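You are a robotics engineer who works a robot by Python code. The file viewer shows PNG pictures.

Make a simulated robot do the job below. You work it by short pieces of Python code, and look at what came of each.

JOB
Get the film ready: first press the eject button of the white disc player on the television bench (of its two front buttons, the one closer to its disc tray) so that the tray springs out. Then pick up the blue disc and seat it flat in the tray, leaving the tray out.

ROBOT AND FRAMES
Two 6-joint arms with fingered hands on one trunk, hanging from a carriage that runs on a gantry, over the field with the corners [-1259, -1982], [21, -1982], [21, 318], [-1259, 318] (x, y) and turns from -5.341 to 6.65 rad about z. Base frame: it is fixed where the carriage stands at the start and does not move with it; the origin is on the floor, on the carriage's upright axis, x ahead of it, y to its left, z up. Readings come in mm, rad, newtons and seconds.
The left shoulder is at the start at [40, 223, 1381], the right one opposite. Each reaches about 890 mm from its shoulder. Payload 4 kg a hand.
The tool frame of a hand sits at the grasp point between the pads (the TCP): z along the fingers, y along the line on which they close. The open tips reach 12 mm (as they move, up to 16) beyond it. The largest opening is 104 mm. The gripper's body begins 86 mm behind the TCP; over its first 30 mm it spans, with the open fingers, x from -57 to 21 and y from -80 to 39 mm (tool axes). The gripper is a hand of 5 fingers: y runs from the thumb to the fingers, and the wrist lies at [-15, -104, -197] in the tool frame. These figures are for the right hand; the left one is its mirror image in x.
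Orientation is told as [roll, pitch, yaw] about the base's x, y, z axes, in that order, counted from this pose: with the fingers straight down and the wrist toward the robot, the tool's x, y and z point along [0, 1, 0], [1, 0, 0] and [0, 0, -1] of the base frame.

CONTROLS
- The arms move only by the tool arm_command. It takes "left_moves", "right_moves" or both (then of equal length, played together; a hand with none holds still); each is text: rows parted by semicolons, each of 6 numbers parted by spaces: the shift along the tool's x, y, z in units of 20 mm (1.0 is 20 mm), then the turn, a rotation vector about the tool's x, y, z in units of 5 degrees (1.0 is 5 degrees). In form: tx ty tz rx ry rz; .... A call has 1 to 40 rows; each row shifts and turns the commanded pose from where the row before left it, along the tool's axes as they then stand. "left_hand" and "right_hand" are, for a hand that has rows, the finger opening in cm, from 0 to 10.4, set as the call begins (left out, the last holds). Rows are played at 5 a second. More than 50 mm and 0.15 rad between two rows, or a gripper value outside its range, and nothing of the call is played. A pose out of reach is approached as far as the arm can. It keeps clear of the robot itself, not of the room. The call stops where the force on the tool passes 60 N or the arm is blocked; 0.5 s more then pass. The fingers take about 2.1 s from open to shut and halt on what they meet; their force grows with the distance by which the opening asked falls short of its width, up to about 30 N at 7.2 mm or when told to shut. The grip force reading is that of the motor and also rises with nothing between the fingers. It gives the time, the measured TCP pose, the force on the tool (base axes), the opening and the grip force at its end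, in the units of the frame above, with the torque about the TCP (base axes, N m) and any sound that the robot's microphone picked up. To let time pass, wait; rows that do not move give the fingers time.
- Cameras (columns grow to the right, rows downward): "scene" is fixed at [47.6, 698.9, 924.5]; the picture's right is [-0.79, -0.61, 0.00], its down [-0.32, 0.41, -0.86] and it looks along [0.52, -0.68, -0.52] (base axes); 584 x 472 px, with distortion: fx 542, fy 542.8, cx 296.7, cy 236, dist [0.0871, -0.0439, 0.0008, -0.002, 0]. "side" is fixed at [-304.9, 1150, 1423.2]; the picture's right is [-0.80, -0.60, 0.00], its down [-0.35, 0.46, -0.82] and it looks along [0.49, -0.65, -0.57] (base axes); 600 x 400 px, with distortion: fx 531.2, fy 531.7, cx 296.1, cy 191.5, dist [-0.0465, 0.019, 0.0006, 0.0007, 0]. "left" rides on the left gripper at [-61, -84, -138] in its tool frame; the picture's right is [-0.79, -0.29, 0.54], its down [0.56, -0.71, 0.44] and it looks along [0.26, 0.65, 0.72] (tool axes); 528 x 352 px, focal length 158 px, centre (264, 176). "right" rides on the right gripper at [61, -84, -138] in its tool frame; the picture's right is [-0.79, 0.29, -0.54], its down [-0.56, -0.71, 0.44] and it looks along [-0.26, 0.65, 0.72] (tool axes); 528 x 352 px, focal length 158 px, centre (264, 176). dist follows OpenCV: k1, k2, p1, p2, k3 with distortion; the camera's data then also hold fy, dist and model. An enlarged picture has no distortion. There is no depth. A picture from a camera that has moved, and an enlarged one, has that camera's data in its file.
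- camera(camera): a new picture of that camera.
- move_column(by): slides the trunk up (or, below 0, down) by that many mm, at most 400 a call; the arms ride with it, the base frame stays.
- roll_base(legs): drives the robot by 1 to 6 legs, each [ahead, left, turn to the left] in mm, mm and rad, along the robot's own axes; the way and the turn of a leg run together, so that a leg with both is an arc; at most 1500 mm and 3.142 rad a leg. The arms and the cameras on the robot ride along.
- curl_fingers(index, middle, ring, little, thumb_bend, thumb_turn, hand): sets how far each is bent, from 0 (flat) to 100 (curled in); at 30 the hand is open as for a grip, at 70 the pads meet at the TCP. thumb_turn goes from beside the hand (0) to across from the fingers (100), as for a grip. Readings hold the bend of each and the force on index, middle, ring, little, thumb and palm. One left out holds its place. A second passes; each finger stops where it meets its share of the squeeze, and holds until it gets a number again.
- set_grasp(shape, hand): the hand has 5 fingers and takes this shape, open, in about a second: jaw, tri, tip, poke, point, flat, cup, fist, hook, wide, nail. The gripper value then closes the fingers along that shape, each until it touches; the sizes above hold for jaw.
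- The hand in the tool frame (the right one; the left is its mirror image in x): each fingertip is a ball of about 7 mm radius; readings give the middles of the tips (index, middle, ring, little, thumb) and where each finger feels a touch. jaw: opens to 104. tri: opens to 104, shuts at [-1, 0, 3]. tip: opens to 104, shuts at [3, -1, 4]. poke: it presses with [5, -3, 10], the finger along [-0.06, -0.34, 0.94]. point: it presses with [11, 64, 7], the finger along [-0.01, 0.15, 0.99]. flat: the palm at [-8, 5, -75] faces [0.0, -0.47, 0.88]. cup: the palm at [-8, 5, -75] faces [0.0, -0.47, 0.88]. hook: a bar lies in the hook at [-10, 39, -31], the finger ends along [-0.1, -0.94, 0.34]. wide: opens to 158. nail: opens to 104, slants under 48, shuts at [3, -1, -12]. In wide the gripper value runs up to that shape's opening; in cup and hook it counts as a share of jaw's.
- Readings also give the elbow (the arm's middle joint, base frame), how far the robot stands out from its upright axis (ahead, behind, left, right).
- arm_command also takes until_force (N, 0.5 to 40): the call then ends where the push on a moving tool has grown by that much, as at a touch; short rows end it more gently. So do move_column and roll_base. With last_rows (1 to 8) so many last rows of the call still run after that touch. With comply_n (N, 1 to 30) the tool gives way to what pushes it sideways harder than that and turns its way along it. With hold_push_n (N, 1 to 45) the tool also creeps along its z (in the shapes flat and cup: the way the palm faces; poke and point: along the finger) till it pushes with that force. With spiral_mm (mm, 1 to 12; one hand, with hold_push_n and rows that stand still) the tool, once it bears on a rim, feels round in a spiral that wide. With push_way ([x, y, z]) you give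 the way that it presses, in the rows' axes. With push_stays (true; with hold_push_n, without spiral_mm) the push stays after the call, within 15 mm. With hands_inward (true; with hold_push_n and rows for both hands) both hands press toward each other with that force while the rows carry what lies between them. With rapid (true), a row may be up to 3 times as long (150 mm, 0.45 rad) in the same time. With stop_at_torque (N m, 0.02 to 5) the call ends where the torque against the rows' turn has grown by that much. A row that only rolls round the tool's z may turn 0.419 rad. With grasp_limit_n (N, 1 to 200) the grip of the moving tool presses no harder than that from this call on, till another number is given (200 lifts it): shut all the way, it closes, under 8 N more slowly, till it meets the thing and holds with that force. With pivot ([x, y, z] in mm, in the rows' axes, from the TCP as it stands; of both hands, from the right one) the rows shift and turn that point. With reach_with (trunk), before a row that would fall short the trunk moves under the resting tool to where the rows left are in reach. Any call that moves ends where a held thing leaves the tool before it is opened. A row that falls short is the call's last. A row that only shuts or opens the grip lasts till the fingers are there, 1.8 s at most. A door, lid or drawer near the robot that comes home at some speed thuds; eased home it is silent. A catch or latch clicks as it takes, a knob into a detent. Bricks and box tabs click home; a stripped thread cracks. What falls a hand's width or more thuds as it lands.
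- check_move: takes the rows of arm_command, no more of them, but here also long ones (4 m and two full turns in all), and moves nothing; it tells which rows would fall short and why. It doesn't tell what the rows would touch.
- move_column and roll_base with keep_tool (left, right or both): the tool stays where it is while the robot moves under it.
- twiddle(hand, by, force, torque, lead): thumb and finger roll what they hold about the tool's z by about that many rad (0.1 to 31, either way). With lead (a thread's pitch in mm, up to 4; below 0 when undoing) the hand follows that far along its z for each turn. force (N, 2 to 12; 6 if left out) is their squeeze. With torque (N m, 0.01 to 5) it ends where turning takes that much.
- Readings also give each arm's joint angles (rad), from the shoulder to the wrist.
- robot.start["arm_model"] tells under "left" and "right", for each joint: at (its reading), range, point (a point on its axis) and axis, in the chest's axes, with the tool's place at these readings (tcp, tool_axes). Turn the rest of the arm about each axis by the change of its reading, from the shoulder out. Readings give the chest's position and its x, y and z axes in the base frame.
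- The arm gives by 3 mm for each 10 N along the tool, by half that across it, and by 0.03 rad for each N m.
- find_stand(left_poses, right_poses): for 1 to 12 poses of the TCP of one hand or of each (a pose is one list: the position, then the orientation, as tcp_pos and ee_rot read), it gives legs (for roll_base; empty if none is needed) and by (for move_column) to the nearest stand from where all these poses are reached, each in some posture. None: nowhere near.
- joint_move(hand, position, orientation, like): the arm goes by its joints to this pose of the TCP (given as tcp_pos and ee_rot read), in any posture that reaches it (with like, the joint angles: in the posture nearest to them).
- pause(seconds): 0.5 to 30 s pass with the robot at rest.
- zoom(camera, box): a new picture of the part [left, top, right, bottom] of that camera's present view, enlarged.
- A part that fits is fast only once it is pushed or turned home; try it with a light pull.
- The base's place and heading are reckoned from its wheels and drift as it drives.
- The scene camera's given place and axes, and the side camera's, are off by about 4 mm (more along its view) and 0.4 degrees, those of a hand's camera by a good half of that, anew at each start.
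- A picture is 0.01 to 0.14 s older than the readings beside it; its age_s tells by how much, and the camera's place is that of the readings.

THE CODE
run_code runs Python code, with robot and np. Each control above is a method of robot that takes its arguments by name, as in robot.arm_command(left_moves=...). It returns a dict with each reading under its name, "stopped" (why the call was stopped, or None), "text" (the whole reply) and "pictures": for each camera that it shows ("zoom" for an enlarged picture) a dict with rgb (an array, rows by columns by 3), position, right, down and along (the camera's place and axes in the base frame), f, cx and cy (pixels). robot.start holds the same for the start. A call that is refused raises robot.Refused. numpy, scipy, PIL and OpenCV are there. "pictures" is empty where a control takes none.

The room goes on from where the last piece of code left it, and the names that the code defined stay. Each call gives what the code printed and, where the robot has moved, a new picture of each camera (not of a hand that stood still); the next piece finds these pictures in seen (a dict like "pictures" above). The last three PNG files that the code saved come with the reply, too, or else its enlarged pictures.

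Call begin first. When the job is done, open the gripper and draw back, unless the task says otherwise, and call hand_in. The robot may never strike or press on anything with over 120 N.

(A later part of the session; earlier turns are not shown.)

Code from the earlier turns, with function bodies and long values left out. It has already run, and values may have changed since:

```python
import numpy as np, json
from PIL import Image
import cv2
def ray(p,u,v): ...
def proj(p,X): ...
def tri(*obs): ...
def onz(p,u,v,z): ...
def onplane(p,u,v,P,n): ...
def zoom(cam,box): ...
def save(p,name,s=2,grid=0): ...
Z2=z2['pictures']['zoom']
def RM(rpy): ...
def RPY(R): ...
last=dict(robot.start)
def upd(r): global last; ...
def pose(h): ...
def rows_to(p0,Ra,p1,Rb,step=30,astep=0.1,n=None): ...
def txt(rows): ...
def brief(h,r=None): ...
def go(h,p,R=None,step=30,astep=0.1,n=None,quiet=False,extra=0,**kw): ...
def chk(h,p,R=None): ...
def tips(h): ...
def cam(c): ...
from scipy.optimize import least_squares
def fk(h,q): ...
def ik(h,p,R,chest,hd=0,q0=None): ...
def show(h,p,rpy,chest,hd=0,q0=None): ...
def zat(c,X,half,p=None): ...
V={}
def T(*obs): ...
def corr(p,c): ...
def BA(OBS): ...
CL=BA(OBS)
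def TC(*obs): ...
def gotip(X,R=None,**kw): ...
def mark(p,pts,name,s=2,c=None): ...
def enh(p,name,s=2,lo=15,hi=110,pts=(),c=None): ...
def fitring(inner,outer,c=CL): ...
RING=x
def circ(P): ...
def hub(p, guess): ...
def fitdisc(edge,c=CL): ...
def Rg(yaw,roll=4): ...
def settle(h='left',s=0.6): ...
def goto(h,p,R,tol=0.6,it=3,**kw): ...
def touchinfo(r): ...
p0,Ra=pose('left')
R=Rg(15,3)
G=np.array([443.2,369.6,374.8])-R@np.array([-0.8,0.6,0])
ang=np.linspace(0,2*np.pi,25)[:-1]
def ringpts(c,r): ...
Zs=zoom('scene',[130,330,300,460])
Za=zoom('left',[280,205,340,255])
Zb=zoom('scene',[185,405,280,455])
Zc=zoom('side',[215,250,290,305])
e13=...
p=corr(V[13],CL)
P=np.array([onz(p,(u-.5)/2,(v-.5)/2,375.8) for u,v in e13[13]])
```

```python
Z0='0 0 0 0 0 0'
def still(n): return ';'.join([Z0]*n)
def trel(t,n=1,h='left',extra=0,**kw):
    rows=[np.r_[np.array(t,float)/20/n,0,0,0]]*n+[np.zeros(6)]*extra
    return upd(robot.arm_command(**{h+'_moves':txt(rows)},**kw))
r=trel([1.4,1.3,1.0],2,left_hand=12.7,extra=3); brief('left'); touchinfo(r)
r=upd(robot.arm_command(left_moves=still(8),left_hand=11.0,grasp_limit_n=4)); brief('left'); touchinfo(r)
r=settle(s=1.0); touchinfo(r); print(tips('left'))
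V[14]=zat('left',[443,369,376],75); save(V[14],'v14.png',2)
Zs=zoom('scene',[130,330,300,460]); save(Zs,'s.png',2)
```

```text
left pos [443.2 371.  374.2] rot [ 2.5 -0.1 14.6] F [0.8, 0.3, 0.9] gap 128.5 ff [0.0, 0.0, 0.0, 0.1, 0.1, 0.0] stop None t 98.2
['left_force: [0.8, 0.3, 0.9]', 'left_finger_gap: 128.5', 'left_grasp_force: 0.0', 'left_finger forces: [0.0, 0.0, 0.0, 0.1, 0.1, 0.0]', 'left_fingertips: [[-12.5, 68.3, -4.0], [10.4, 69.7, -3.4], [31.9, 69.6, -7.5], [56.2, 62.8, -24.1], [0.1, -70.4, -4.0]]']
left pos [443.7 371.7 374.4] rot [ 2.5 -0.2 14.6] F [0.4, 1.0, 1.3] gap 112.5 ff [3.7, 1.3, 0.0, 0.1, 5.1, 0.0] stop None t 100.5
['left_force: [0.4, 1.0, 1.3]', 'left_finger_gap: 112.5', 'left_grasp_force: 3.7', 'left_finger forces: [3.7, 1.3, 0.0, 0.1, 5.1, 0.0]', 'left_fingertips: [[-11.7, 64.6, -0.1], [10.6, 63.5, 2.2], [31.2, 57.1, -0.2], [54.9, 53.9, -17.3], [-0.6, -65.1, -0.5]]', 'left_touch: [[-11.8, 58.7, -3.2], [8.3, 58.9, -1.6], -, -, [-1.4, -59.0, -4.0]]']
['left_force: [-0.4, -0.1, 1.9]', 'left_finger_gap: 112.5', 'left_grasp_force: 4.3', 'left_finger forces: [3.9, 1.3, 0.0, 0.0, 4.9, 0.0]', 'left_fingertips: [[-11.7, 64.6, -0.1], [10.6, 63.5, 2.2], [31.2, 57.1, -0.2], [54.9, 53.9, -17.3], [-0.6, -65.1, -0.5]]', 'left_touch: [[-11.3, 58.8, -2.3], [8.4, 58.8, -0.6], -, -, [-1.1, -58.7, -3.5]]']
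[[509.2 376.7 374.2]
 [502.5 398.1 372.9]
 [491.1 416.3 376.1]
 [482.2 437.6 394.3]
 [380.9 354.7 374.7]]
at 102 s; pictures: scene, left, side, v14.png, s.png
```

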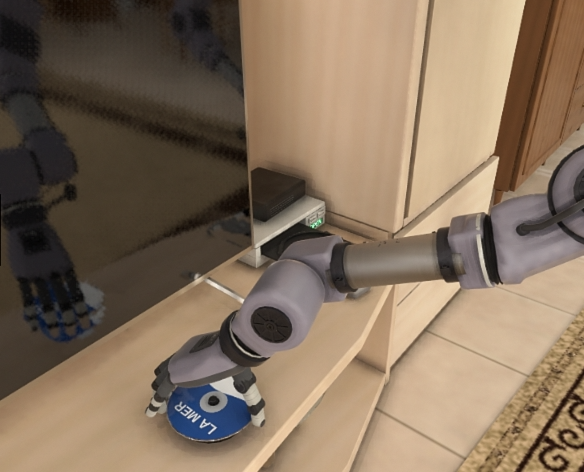

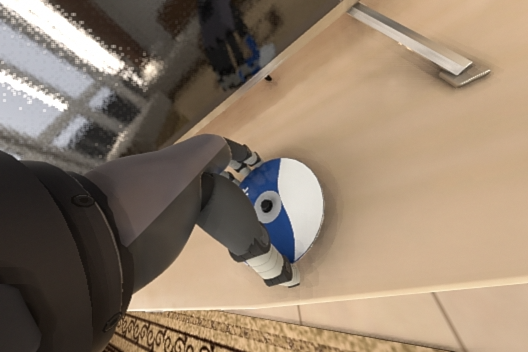

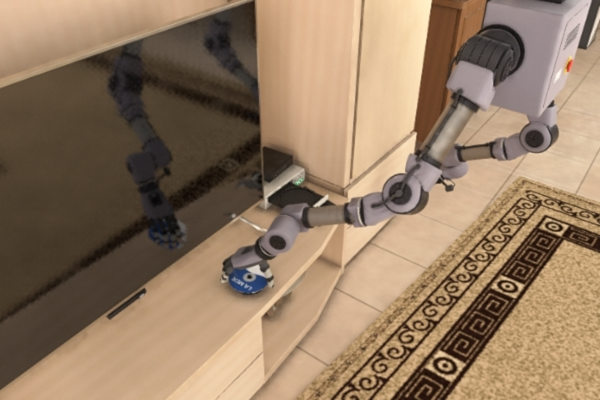

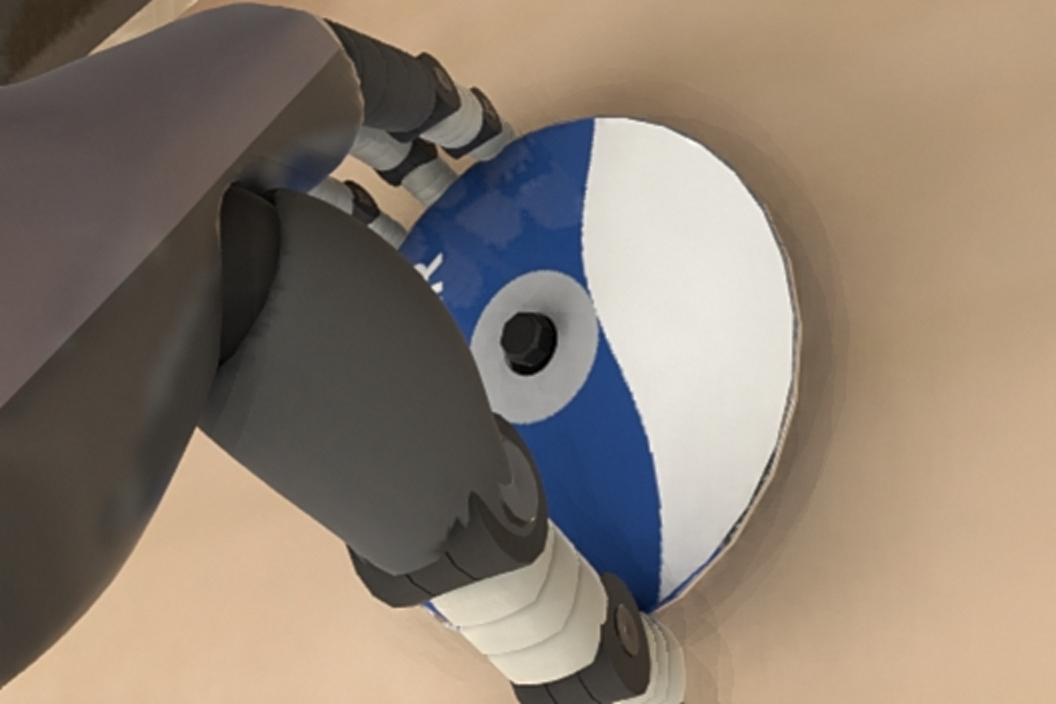

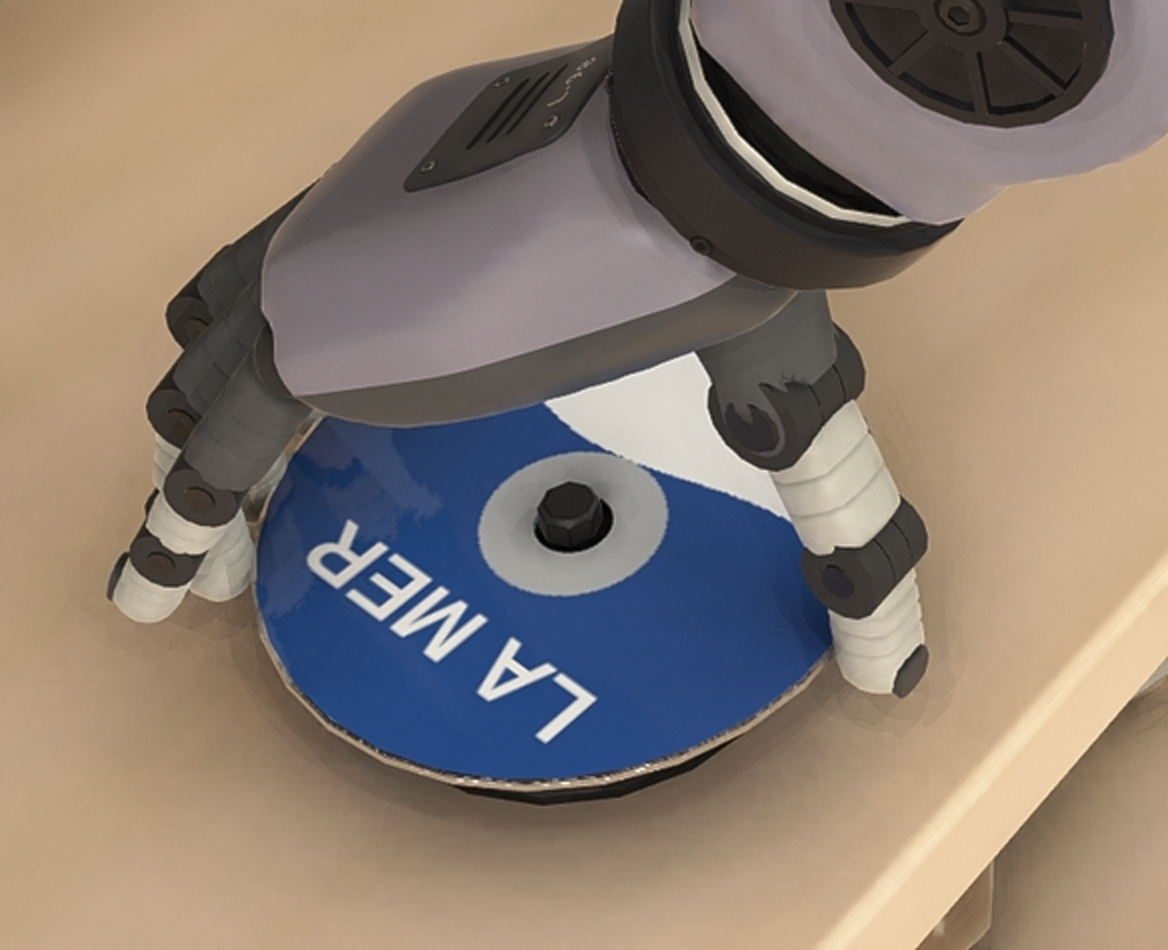

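```python
p0,Ra=pose('left')
r=go('left',p0+np.array([0,0,14]),Ra,n=10); touchinfo(r)
r=settle(s=1.0); touchinfo(r)
V[15]=zoom('left',[156,131,381,281]); save(V[15],'v15.png',2)
Zs=zoom('scene',[130,330,300,460]); save(Zs,'s.png',2)
```

```text
left pos [443.1 370.2 388.2] rot [ 2.5 -0.1 14.6] F [-0.9, 0.3, -0.5] gap 112.4 ff [3.3, 1.4, 0.1, 0.0, 4.9, 0.0] stop None t 103.9
['left_force: [-0.9, 0.3, -0.5]', 'left_finger_gap: 112.4', 'left_grasp_force: 3.8', 'left_finger forces: [3.3, 1.4, 0.1, 0.0, 4.9, 0.0]', 'left_fingertips: [[-11.7, 64.6, -0.1], [10.6, 63.5, 2.2], [31.2, 57.1, -0.2], [54.9, 53.9, -17.3], [-0.6, -65.1, -0.5]]', 'left_touch: [[-11.3, 59.2, -0.6], [8.5, 59.9, -1.5], -, -, [-0.9, -59.0, -2.8]]']
['left_force: [0.1, 0.0, -0.6]', 'left_finger_gap: 113.1', 'left_grasp_force: 4.1', 'left_finger forces: [3.5, 1.4, 0.0, 0.0, 5.2, 0.0]', 'left_fingertips: [[-11.7, 64.6, -0.1], [10.6, 63.5, 2.2], [31.2, 57.1, -0.2], [54.9, 53.9, -17.3], [0.2, -63.1, -1.4]]', 'left_touch: [[-11.1, 59.6, -1.0], [8.5, 59.0, -1.2], -, -, [-0.4, -57.3, -3.2]]']
at 105 s; pictures: scene, left, side, v15.png, s.png
```

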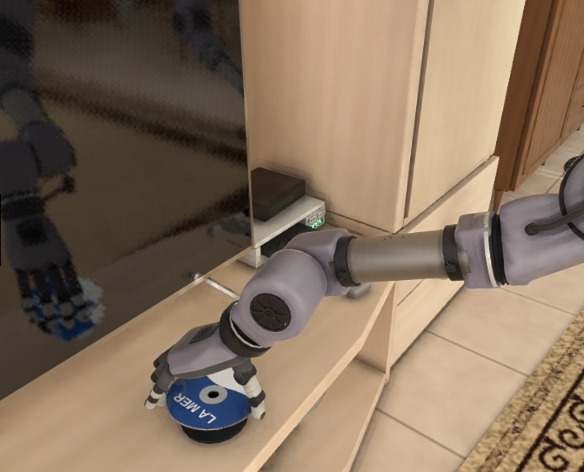

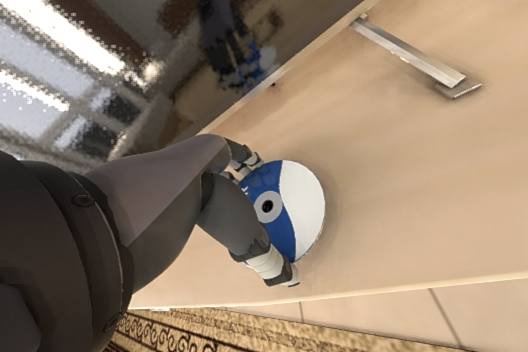

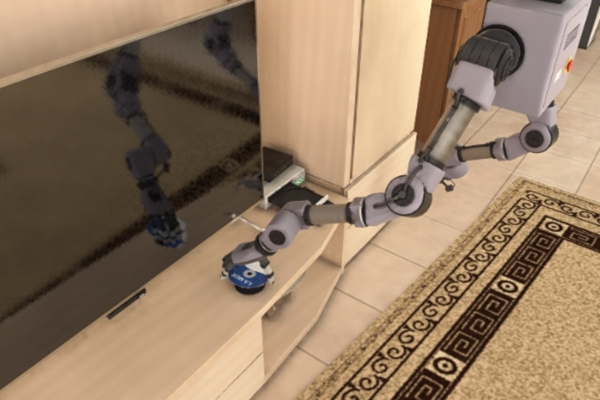

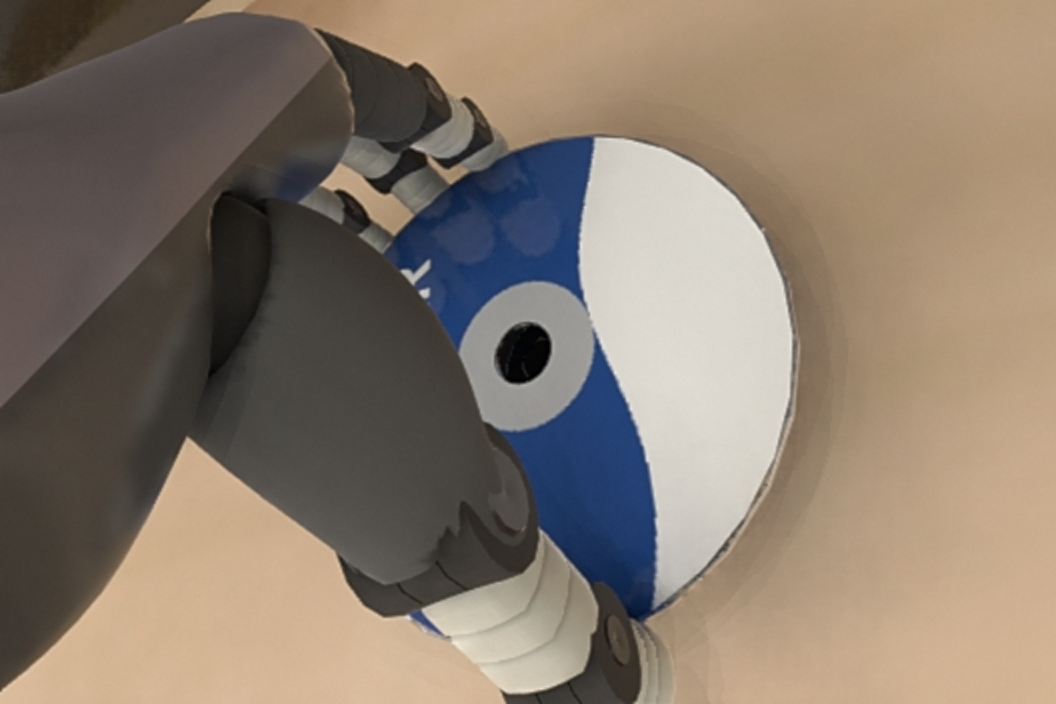

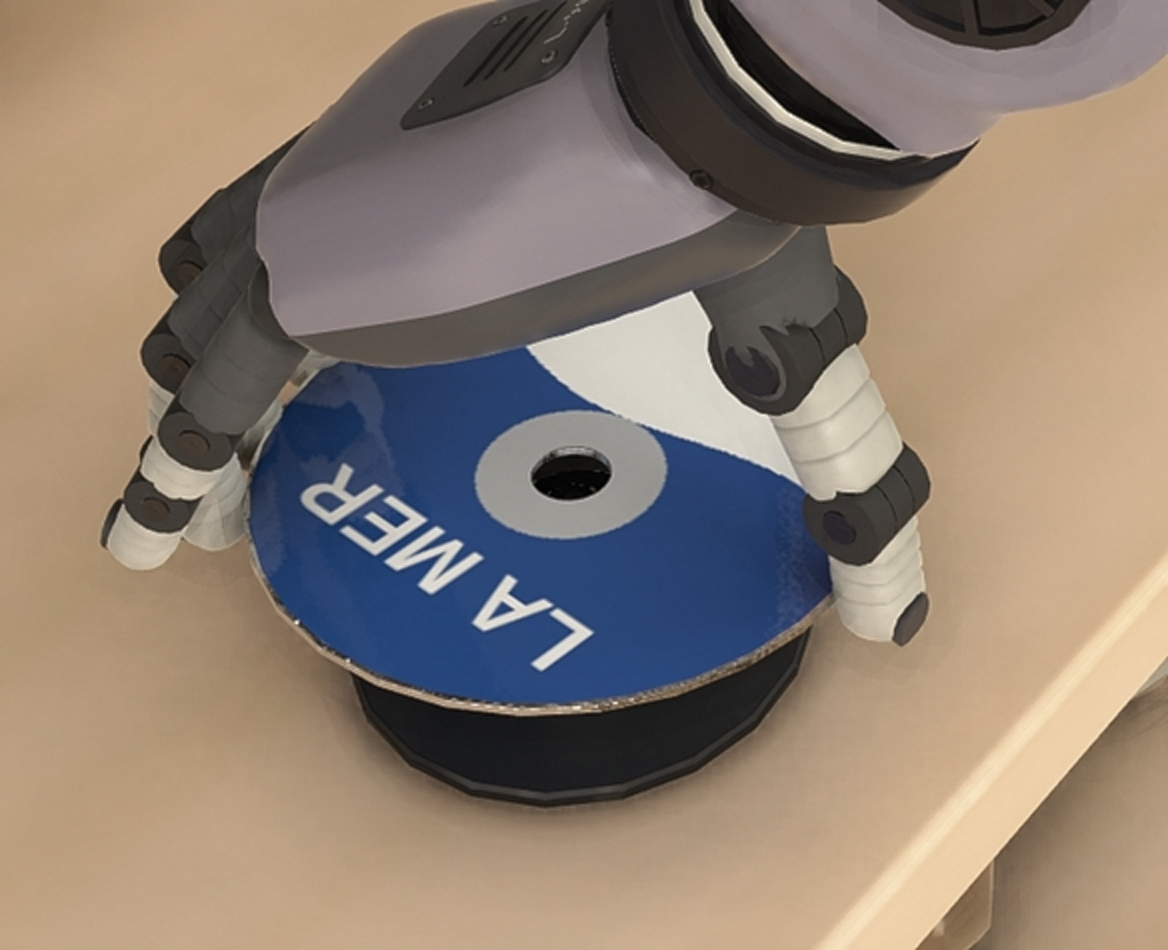

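```python
from scipy.ndimage import map_coordinates
def basis(n):
    n=n/np.linalg.norm(n);a=np.cross([0,1,0],n);a/=np.linalg.norm(a);return a,np.cross(n,a),n
def fit3(views,x0,fixr=59.0):
    # views: list of (picture, pts(1x px), radius); x: centre, slopes
    def res(x):
        n=np.array([x[3],x[4],1.]);n/=np.linalg.norm(n);o=[]
        for p,pts,r in views:
            for u,v in pts: o.append(np.linalg.norm(onplane(p,u,v,x[:3],n)-x[:3])-r)
        return np.array(o)
    s=least_squares(res,x0,loss='soft_l1',f_scale=.3,x_scale=[1,1,1,.02,.02]);return s.x,np.std(s.fun)
def labelmask(im):
    im=im.astype(float);R,G,B=im[...,0],im[...,1],im[...,2]
    blue=(B-R>12)
    white=(im.min(2)>165)&(R-B<28)
    return blue,white
def edgepts(p,x,r=59.0,w=5,N=120):
    blue,white=labelmask(p['rgb']);m=(blue|white).astype(float)
    a,b,n=basis(np.array([x[3],x[4],1.]));out=[]
    for t in np.linspace(0,2*np.pi,N,endpoint=False):
        rr=np.arange(r-w,r+w,0.1);X=x[:3]+rr[:,None]*(np.cos(t)*a+np.sin(t)*b)
        uv=proj(p,X);s=map_coordinates(m,[uv[:,1],uv[:,0]],order=1,cval=0)
        if s[:8].min()>.9 and s[-8:].max()<.1:
            i=np.argmax(s<.5); out.append(uv[i])
    return np.array(out)
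def discfit(p,x0,r=59.0,name=None):
    x=np.array(x0,float)
    for w in (7,4,2.5):
        pts=edgepts(p,x,r,w);x,e=fit3([(p,pts,r)],x)
    if name:
        im=cv2.resize(np.ascontiguousarray(p['rgb']),None,fx=2,fy=2,interpolation=cv2.INTER_CUBIC)
        for u,v in pts: cv2.circle(im,(int(2*u+.5),int(2*v+.5)),2,(255,0,0),-1)
        Image.fromarray(im).save(name)
    return x,e,len(pts)
def rep(tag,x,e,n): print(tag,x[:3],'tilt deg',np.degrees(np.arctan(x[3:5])),'rms %.2f'%e,n)
rep('hand before lift',*discfit(corr(V[14],CL),[444,372,375.8,0,0]))
rep('hand now',*discfit(corr(V[15],CL),[444,371,389,0,0],name='a.png'))
rep('scene start',*discfit(Z2,[436,368,372,0,0]))
rep('scene now',*discfit(Zs,[439,370,386,0,-0.1],name='b.png'))
```

```text
hand before lift [446.8 370.7 375. ] tilt deg [0.4 0.4] rms 0.32 68
hand now [444.5 371.  389.2] tilt deg [ 2.7 -5.6] rms 0.28 67
scene start [435.5 368.9 373.8] tilt deg [ 0.2 -0.3] rms 0.13 120
scene now [446.8 364.  374.5] tilt deg [ 1.7 -7.5] rms 0.18 64
at 105 s; pictures: a.png, b.png
```

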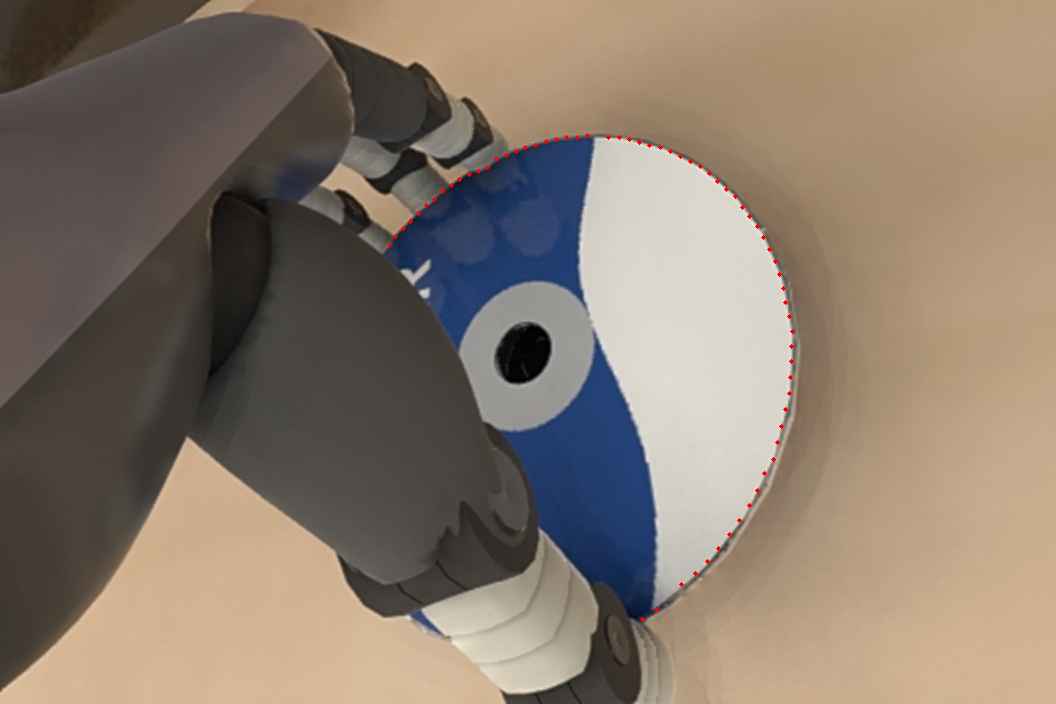

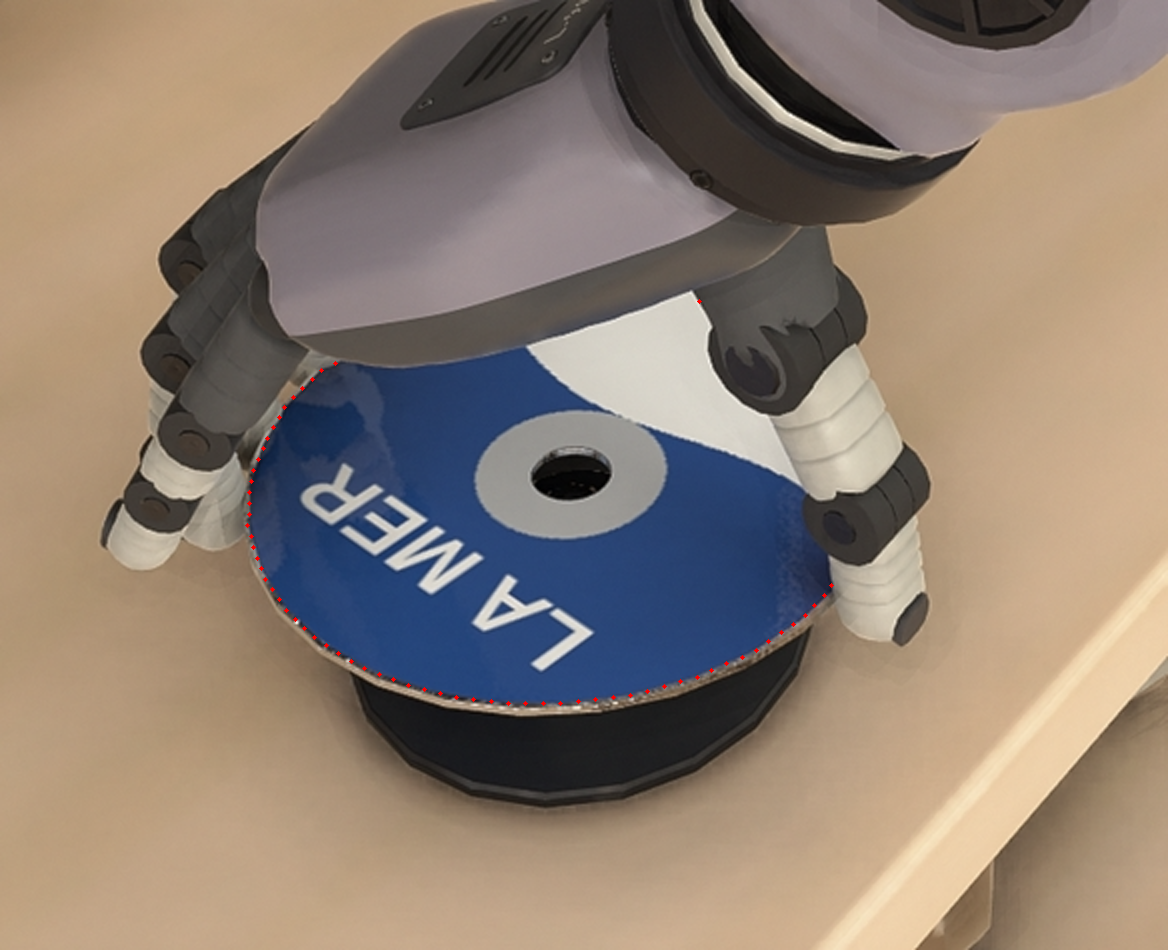

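```python
BOX=[156,131,381,281]
DT=None
def inhand(name=None,show=True):
    global DT
    z=zoom('left',BOX);p=corr(z,CL);p0,Ra=pose('left')
    # express camera in the tool frame (z flipped up for the fit)
    F=Ra@np.diag([1,-1,-1.])
    q=dict(p);q['position']=F.T@(p['position']-p0)
    for k in('right','down','along'): q[k]=F.T@p[k]
    x,e,n=discfit(q,DT if DT is not None else [0,0,1,-0.07,0],name=name);DT=x
    nb=F@np.array([x[3],x[4],1.]);nb/=np.linalg.norm(nb)
    if show: print('disc in tool',x[:3]*[1,-1,-1],'tilt',np.degrees(np.arctan(x[3:5])),'rms %.2f'%e,n,'| base',F@x[:3]+p0,np.degrees(np.arcsin(nb[:2])))
    return z,F@x[:3]+p0,nb
inhand()
for i in range(3):
    r=settle(s=2.0); inhand(); print(last['left_finger forces'])
```

```text
disc in tool [ 0.5  1.6 -1.1] tilt [-3.6 -1.2] rms 0.28 68 | base [444.5 371.  389.1] [ 2.7 -5.7]
disc in tool [0.8 3.3 1.4] tilt [-4.4 -0.2] rms 0.37 70 | base [445.9 371.8 386.7] [ 1.9 -6.7]
[3.3, 1.6, 0.2, 0.0, 5.1, 0.0]
disc in tool [ 0.4  2.2 -0.8] tilt [-4.2 -1.3] rms 0.27 68 | base [445.1 371.  388.8] [ 2.9 -6.2]
[3.7, 1.8, 0.1, 0.0, 5.4, 0.1]
disc in tool [0.8 2.4 0.1] tilt [-4.4 -0.7] rms 0.30 70 | base [445.1 371.4 387.9] [ 2.3 -6.5]
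[3.0, 1.5, 0.1, 0.1, 4.8, 0.1]
at 111 s; pictures: scene, side, 184_zoom.png, 186_zoom.png, 188_zoom.png
```

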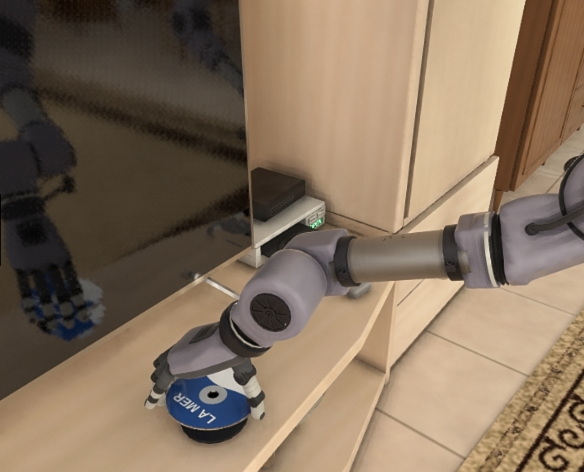

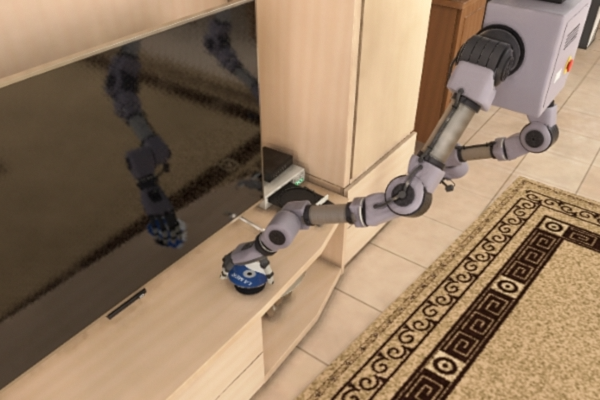

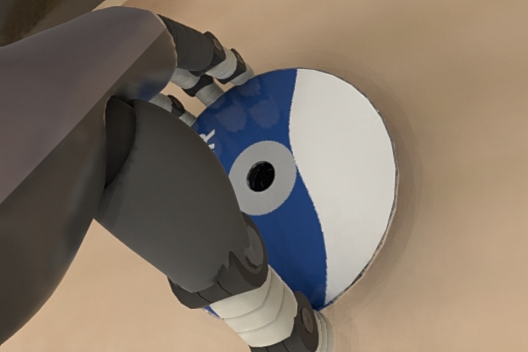

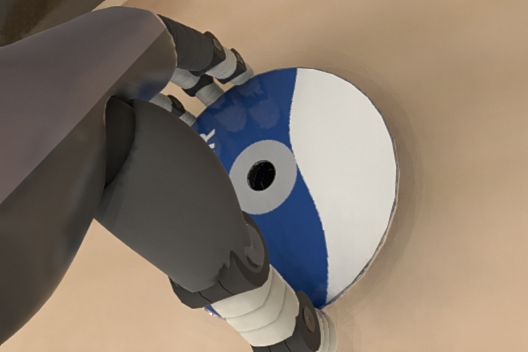

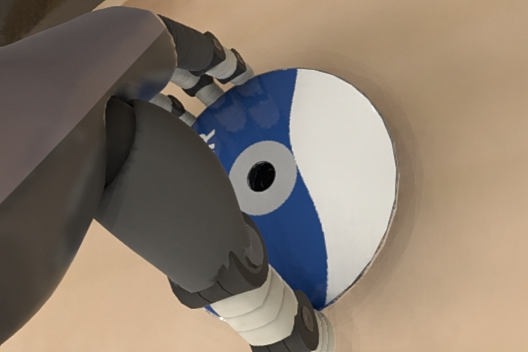

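```python
print('TV corner',TC((1,143,488),(9,123,322)), 'inner',TC((1,121,491),(9,81,340)))
print('black box corner',TC((1,278,283),(2,285,280),(7,262,92),(9,358,100)))
ch=np.array(last['chest position']);q=last['left_joint angles']
for p,R in [([443,370,430],Rg(15,2)),([490,150,440],Rg(-35,2)),([520,20,435],Rg(-80,2)),([554,0,410],Rg(-80,2)),([554,0,395],Rg(-80,2)),([554,0,395],Rg(-72,2))]:
    q,e,pts=ik('left',p,R,ch,0,q);print(p,np.round(q,2).tolist(),round(e,1),'elbow',pts[3],'wrist',pts[5])
    r=robot.check_move(left_moves=txt(rows_to(*pose('left'),np.array(p,float),R,45,0.14)));print(r['text'].split('\n')[0])
```

```text
TV corner (array([615.5,  95.2, 416.8]), array([3.6, 3.6])) inner (array([612. , 104.3, 423.3]), array([0.7, 0.7]))
black box corner (array([667.4,   9.7, 408.5]), array([0.7, 0.9, 0.3, 0.7]))
[443, 370, 430] [-0.01, 0.69, 0.0, 1.27, 0.61, -0.69, 0.11] 0.0 elbow [ 66.3 211.9 718.1] wrist [340.1 350.8 627.6]
every row is in reach
[490, 150, 440] [0.1, 0.44, 0.0, 1.51, 0.82, -1.09, -0.74] 0.0 elbow [100.4 137.5 675.8] wrist [409.1 216.4 637.6]
every row is in reach
[520, 20, 435] [0.41, 0.17, 0.0, 1.21, 0.8, -1.52, -1.47] 0.0 elbow [201.8  50.5 683.9] wrist [509.8 124.2 632.6]
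every row is in reach
[554, 0, 410] [0.57, 0.11, 0.0, 0.88, 0.75, -1.39, -1.58] 0.0 elbow [249.7  30.2 711.8] wrist [543.8 104.2 607.6]
every row is in reach
[554, 0, 395] [0.6, 0.11, 0.0, 0.77, 0.75, -1.33, -1.63] 0.0 elbow [258.7  29.2 718.9] wrist [543.8 104.2 592.6]
every row is in reach
[554, 0, 395] [0.53, 0.11, 0.0, 0.9, 0.74, -1.28, -1.48] 0.0 elbow [237.   29.  702.3] wrist [529.4 101.7 592.6]
every row is in reach
at 111 s; pictures: scene, side
```

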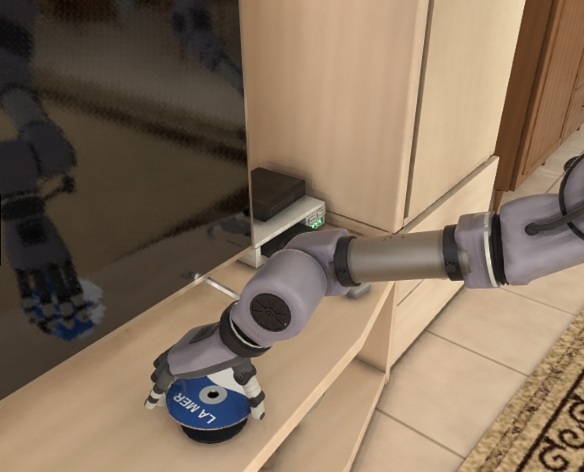

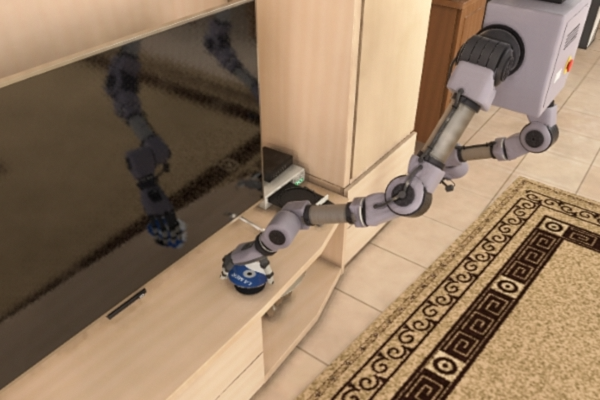

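```python
r=go('left',[443,368,425],Rg(15,2),step=6); touchinfo(r)
if not r['stopped']:
    r=go('left',[485,160,430],Rg(-35,2),step=10,astep=0.045); touchinfo(r); inhand()
if not r['stopped']:
    r=go('left',[525,10,428],Rg(-78,2),step=8,astep=0.04); touchinfo(r); settle()
    z,c,nb=inhand()
V[16]=zat('left',[545,0,395],70); save(V[16],'v16.png',2)
Zs=zoom('scene',[215,110,405,300]); save(Zs,'s.png',2)
```

```text
left pos [441.9 369.6 427.4] rot [ 2.4  0.4 15.2] F [-0.3, 0.2, -0.3] gap 112.5 ff [3.0, 1.5, 0.1, 0.0, 4.7, 0.0] stop None t 112.9
['left_force: [-0.3, 0.2, -0.3]', 'left_finger_gap: 112.5', 'left_grasp_force: 4.3', 'left_finger forces: [3.0, 1.5, 0.1, 0.0, 4.7, 0.0]', 'left_fingertips: [[-11.7, 64.6, -0.1], [10.6, 63.5, 2.2], [31.2, 57.1, -0.2], [54.9, 53.9, -17.3], [0.2, -63.6, -0.9]]', 'left_touch: [[-10.9, 59.9, -0.7], [9.5, 58.8, -1.1], -, -, [-0.2, -58.0, -2.2]]']
left pos [485.7 159.4 429.3] rot [  2.   -0.2 -34.7] F [0.8, -0.7, 0.2] gap 114.2 ff [3.3, 1.5, 0.1, 0.0, 5.0, 0.0] stop None t 118.0
['left_force: [0.8, -0.7, 0.2]', 'left_finger_gap: 114.2', 'left_grasp_force: 3.9', 'left_finger forces: [3.3, 1.5, 0.1, 0.0, 5.0, 0.0]', 'left_fingertips: [[-11.7, 64.6, -0.1], [10.6, 63.5, 2.2], [31.2, 57.1, -0.2], [54.9, 53.9, -17.3], [0.2, -63.6, -0.9]]', 'left_touch: [[-10.8, 58.8, -0.8], [8.3, 58.4, -2.2], -, -, [0.2, -57.7, -2.1]]']
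disc in tool [-0.9  5.   2.6] tilt [-10.   -0.2] rms 0.26 69 | base [489.4 155.8 426.7] [-6.8 -9.9]
left pos [525.1   9.8 427.5] rot [  2.    0.1 -78.7] F [0.3, -0.8, -0.2] gap 113.0 ff [1.1, 2.3, 0.0, 0.0, 3.0, 0.1] stop None t 122.5
['left_force: [0.3, -0.8, -0.2]', 'left_finger_gap: 113.0', 'left_grasp_force: 4.1', 'left_finger forces: [1.1, 2.3, 0.0, 0.0, 3.0, 0.1]', 'left_fingertips: [[-11.4, 63.3, -0.1], [10.6, 63.5, 2.2], [31.2, 57.1, -0.2], [54.9, 53.9, -17.3], [0.1, -62.5, -0.5]]', 'left_touch: [[-9.1, 61.5, 5.1], [7.6, 59.8, -1.8], -, -, [-0.3, -56.4, -2.1]]']
disc in tool [-1.3  4.   1.1] tilt [-26.2  -2.3] rms 0.39 62 | base [524.4   6.  426.3] [-27.1  -7.5]
at 123 s; pictures: scene, left, side, v16.png, s.png
```

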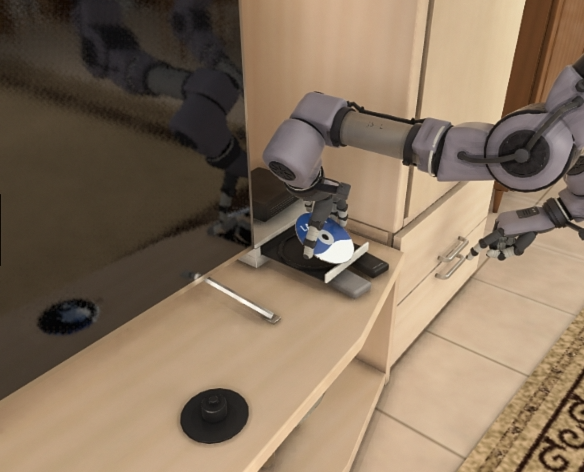

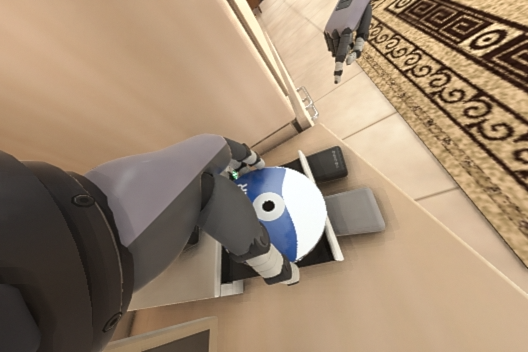

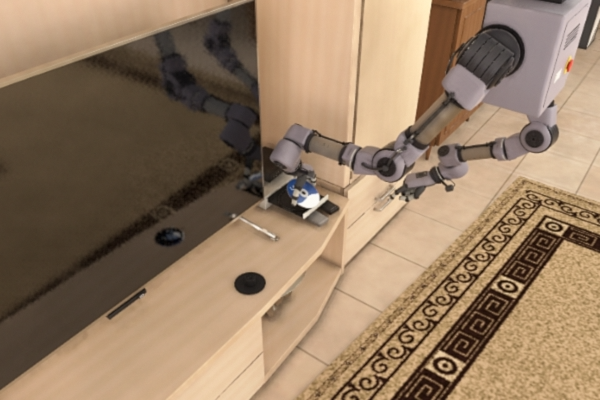

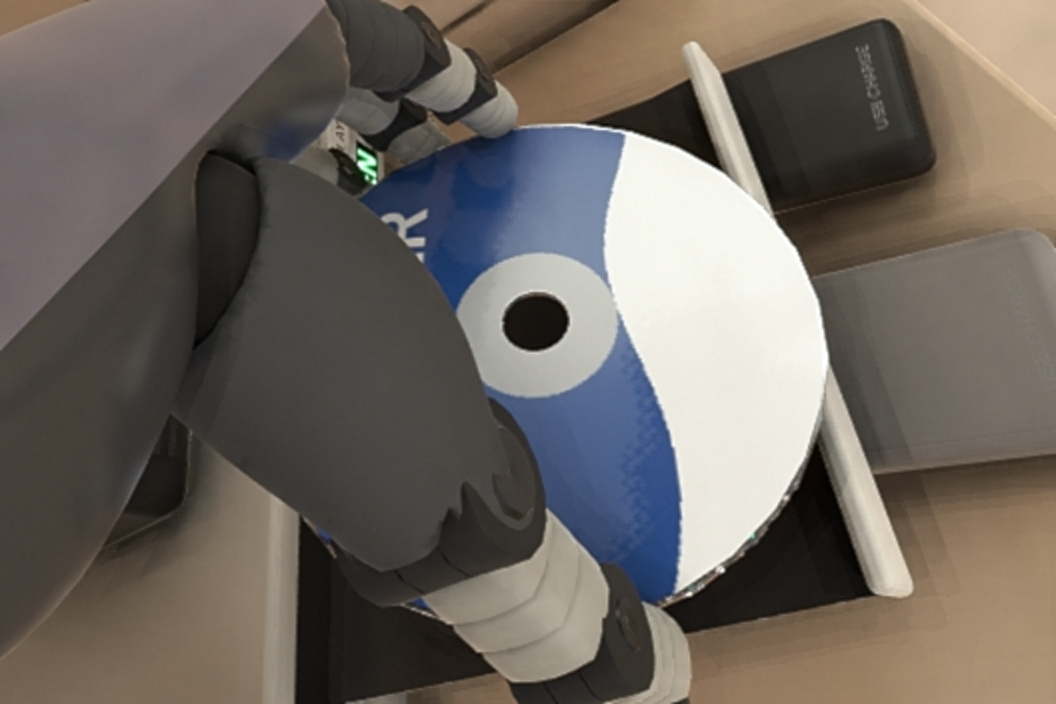

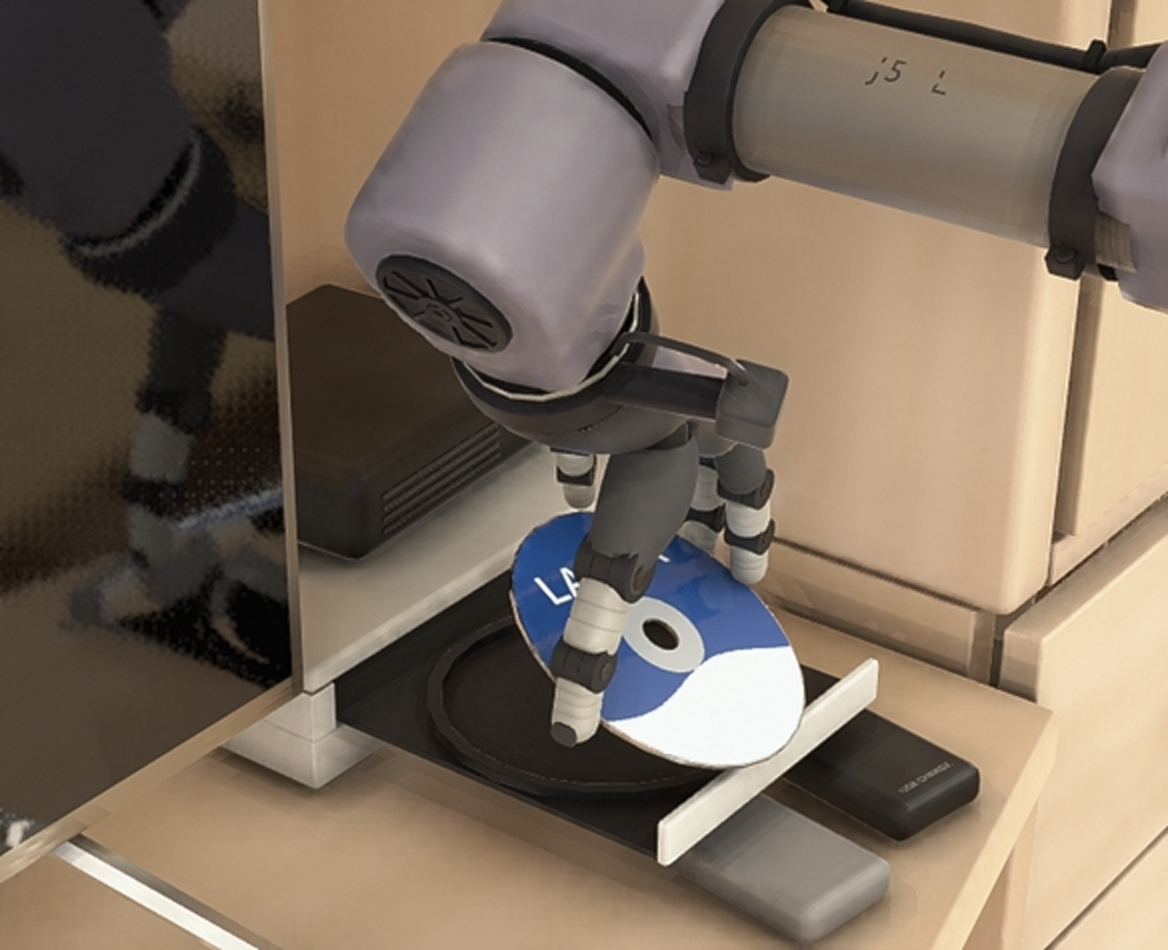

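```python
p0,Ra=pose('left')
o,d=ray(corr(V[16],CL),535.5/2,321/2);ot=Ra.T@(o-p0);dt=Ra.T@d
for zz in(-2,0,2): print('hole in tool',ot+dt*(zz-ot[2])/dt[2])
CT=ot+dt*(0-ot[2])/dt[2]
Rf=Rg(-78,3)
T0=np.array([553.8,-0.4,0])-Rf@CT;print(T0)
p1=p0+np.array([0,0,10]);p2=np.array([T0[0],T0[1],437]);p3=np.array([T0[0],T0[1],424])
rows=rows_to(p0,Ra,p1,Ra,n=2)+rows_to(p1,Ra,p2,Rf,n=5)+rows_to(p2,Rf,p3,Rf,n=3)
r=upd(robot.arm_command(left_moves=txt(rows))); brief('left'); touchinfo(r)
z,c,nb=inhand(); V[17]=z
Zs=zoom('scene',[240,190,380,300]); save(Zs,'s.png',2)
enh(V[17],'v17.png',2,10,160,ringpts(RING,60.8)+ringpts(RING,66.2),CL)
```

```text
hole in tool [-3.   1.3 -2. ]
hole in tool [-2.2  2.5  0. ]
hole in tool [-1.4  3.8  2. ]
[555.4   2.5   0.1]
left pos [559.    2.8 427.3] rot [  3.   -0.3 -77.7] F [2.2, 0.0, 4.9] gap 108.3 ff [5.4, 6.4, 0.0, 0.0, 3.8, 0.1] stop None t 125.6
['left_force: [2.2, 0.0, 4.9]', 'left_finger_gap: 108.3', 'left_grasp_force: 1.8', 'left_finger forces: [5.4, 6.4, 0.0, 0.0, 3.8, 0.1]', 'left_fingertips: [[-11.2, 60.3, 1.9], [10.5, 64.4, 2.6], [31.1, 54.2, -0.4], [54.0, 51.9, -17.1], [-0.5, -60.8, -0.6]]', 'left_touch: [[-7.3, 60.0, 5.0], [8.6, 61.5, -7.4], -, -, [-1.0, -54.6, -6.8]]']
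disc in tool [-0.3 13.3 25.1] tilt [-46.4   8.2] rms 0.49 62 | base [562.9 -10.1 402.3] [-49.4  -3.5]
at 126 s; pictures: scene, left, side, s.png, v17.png
```

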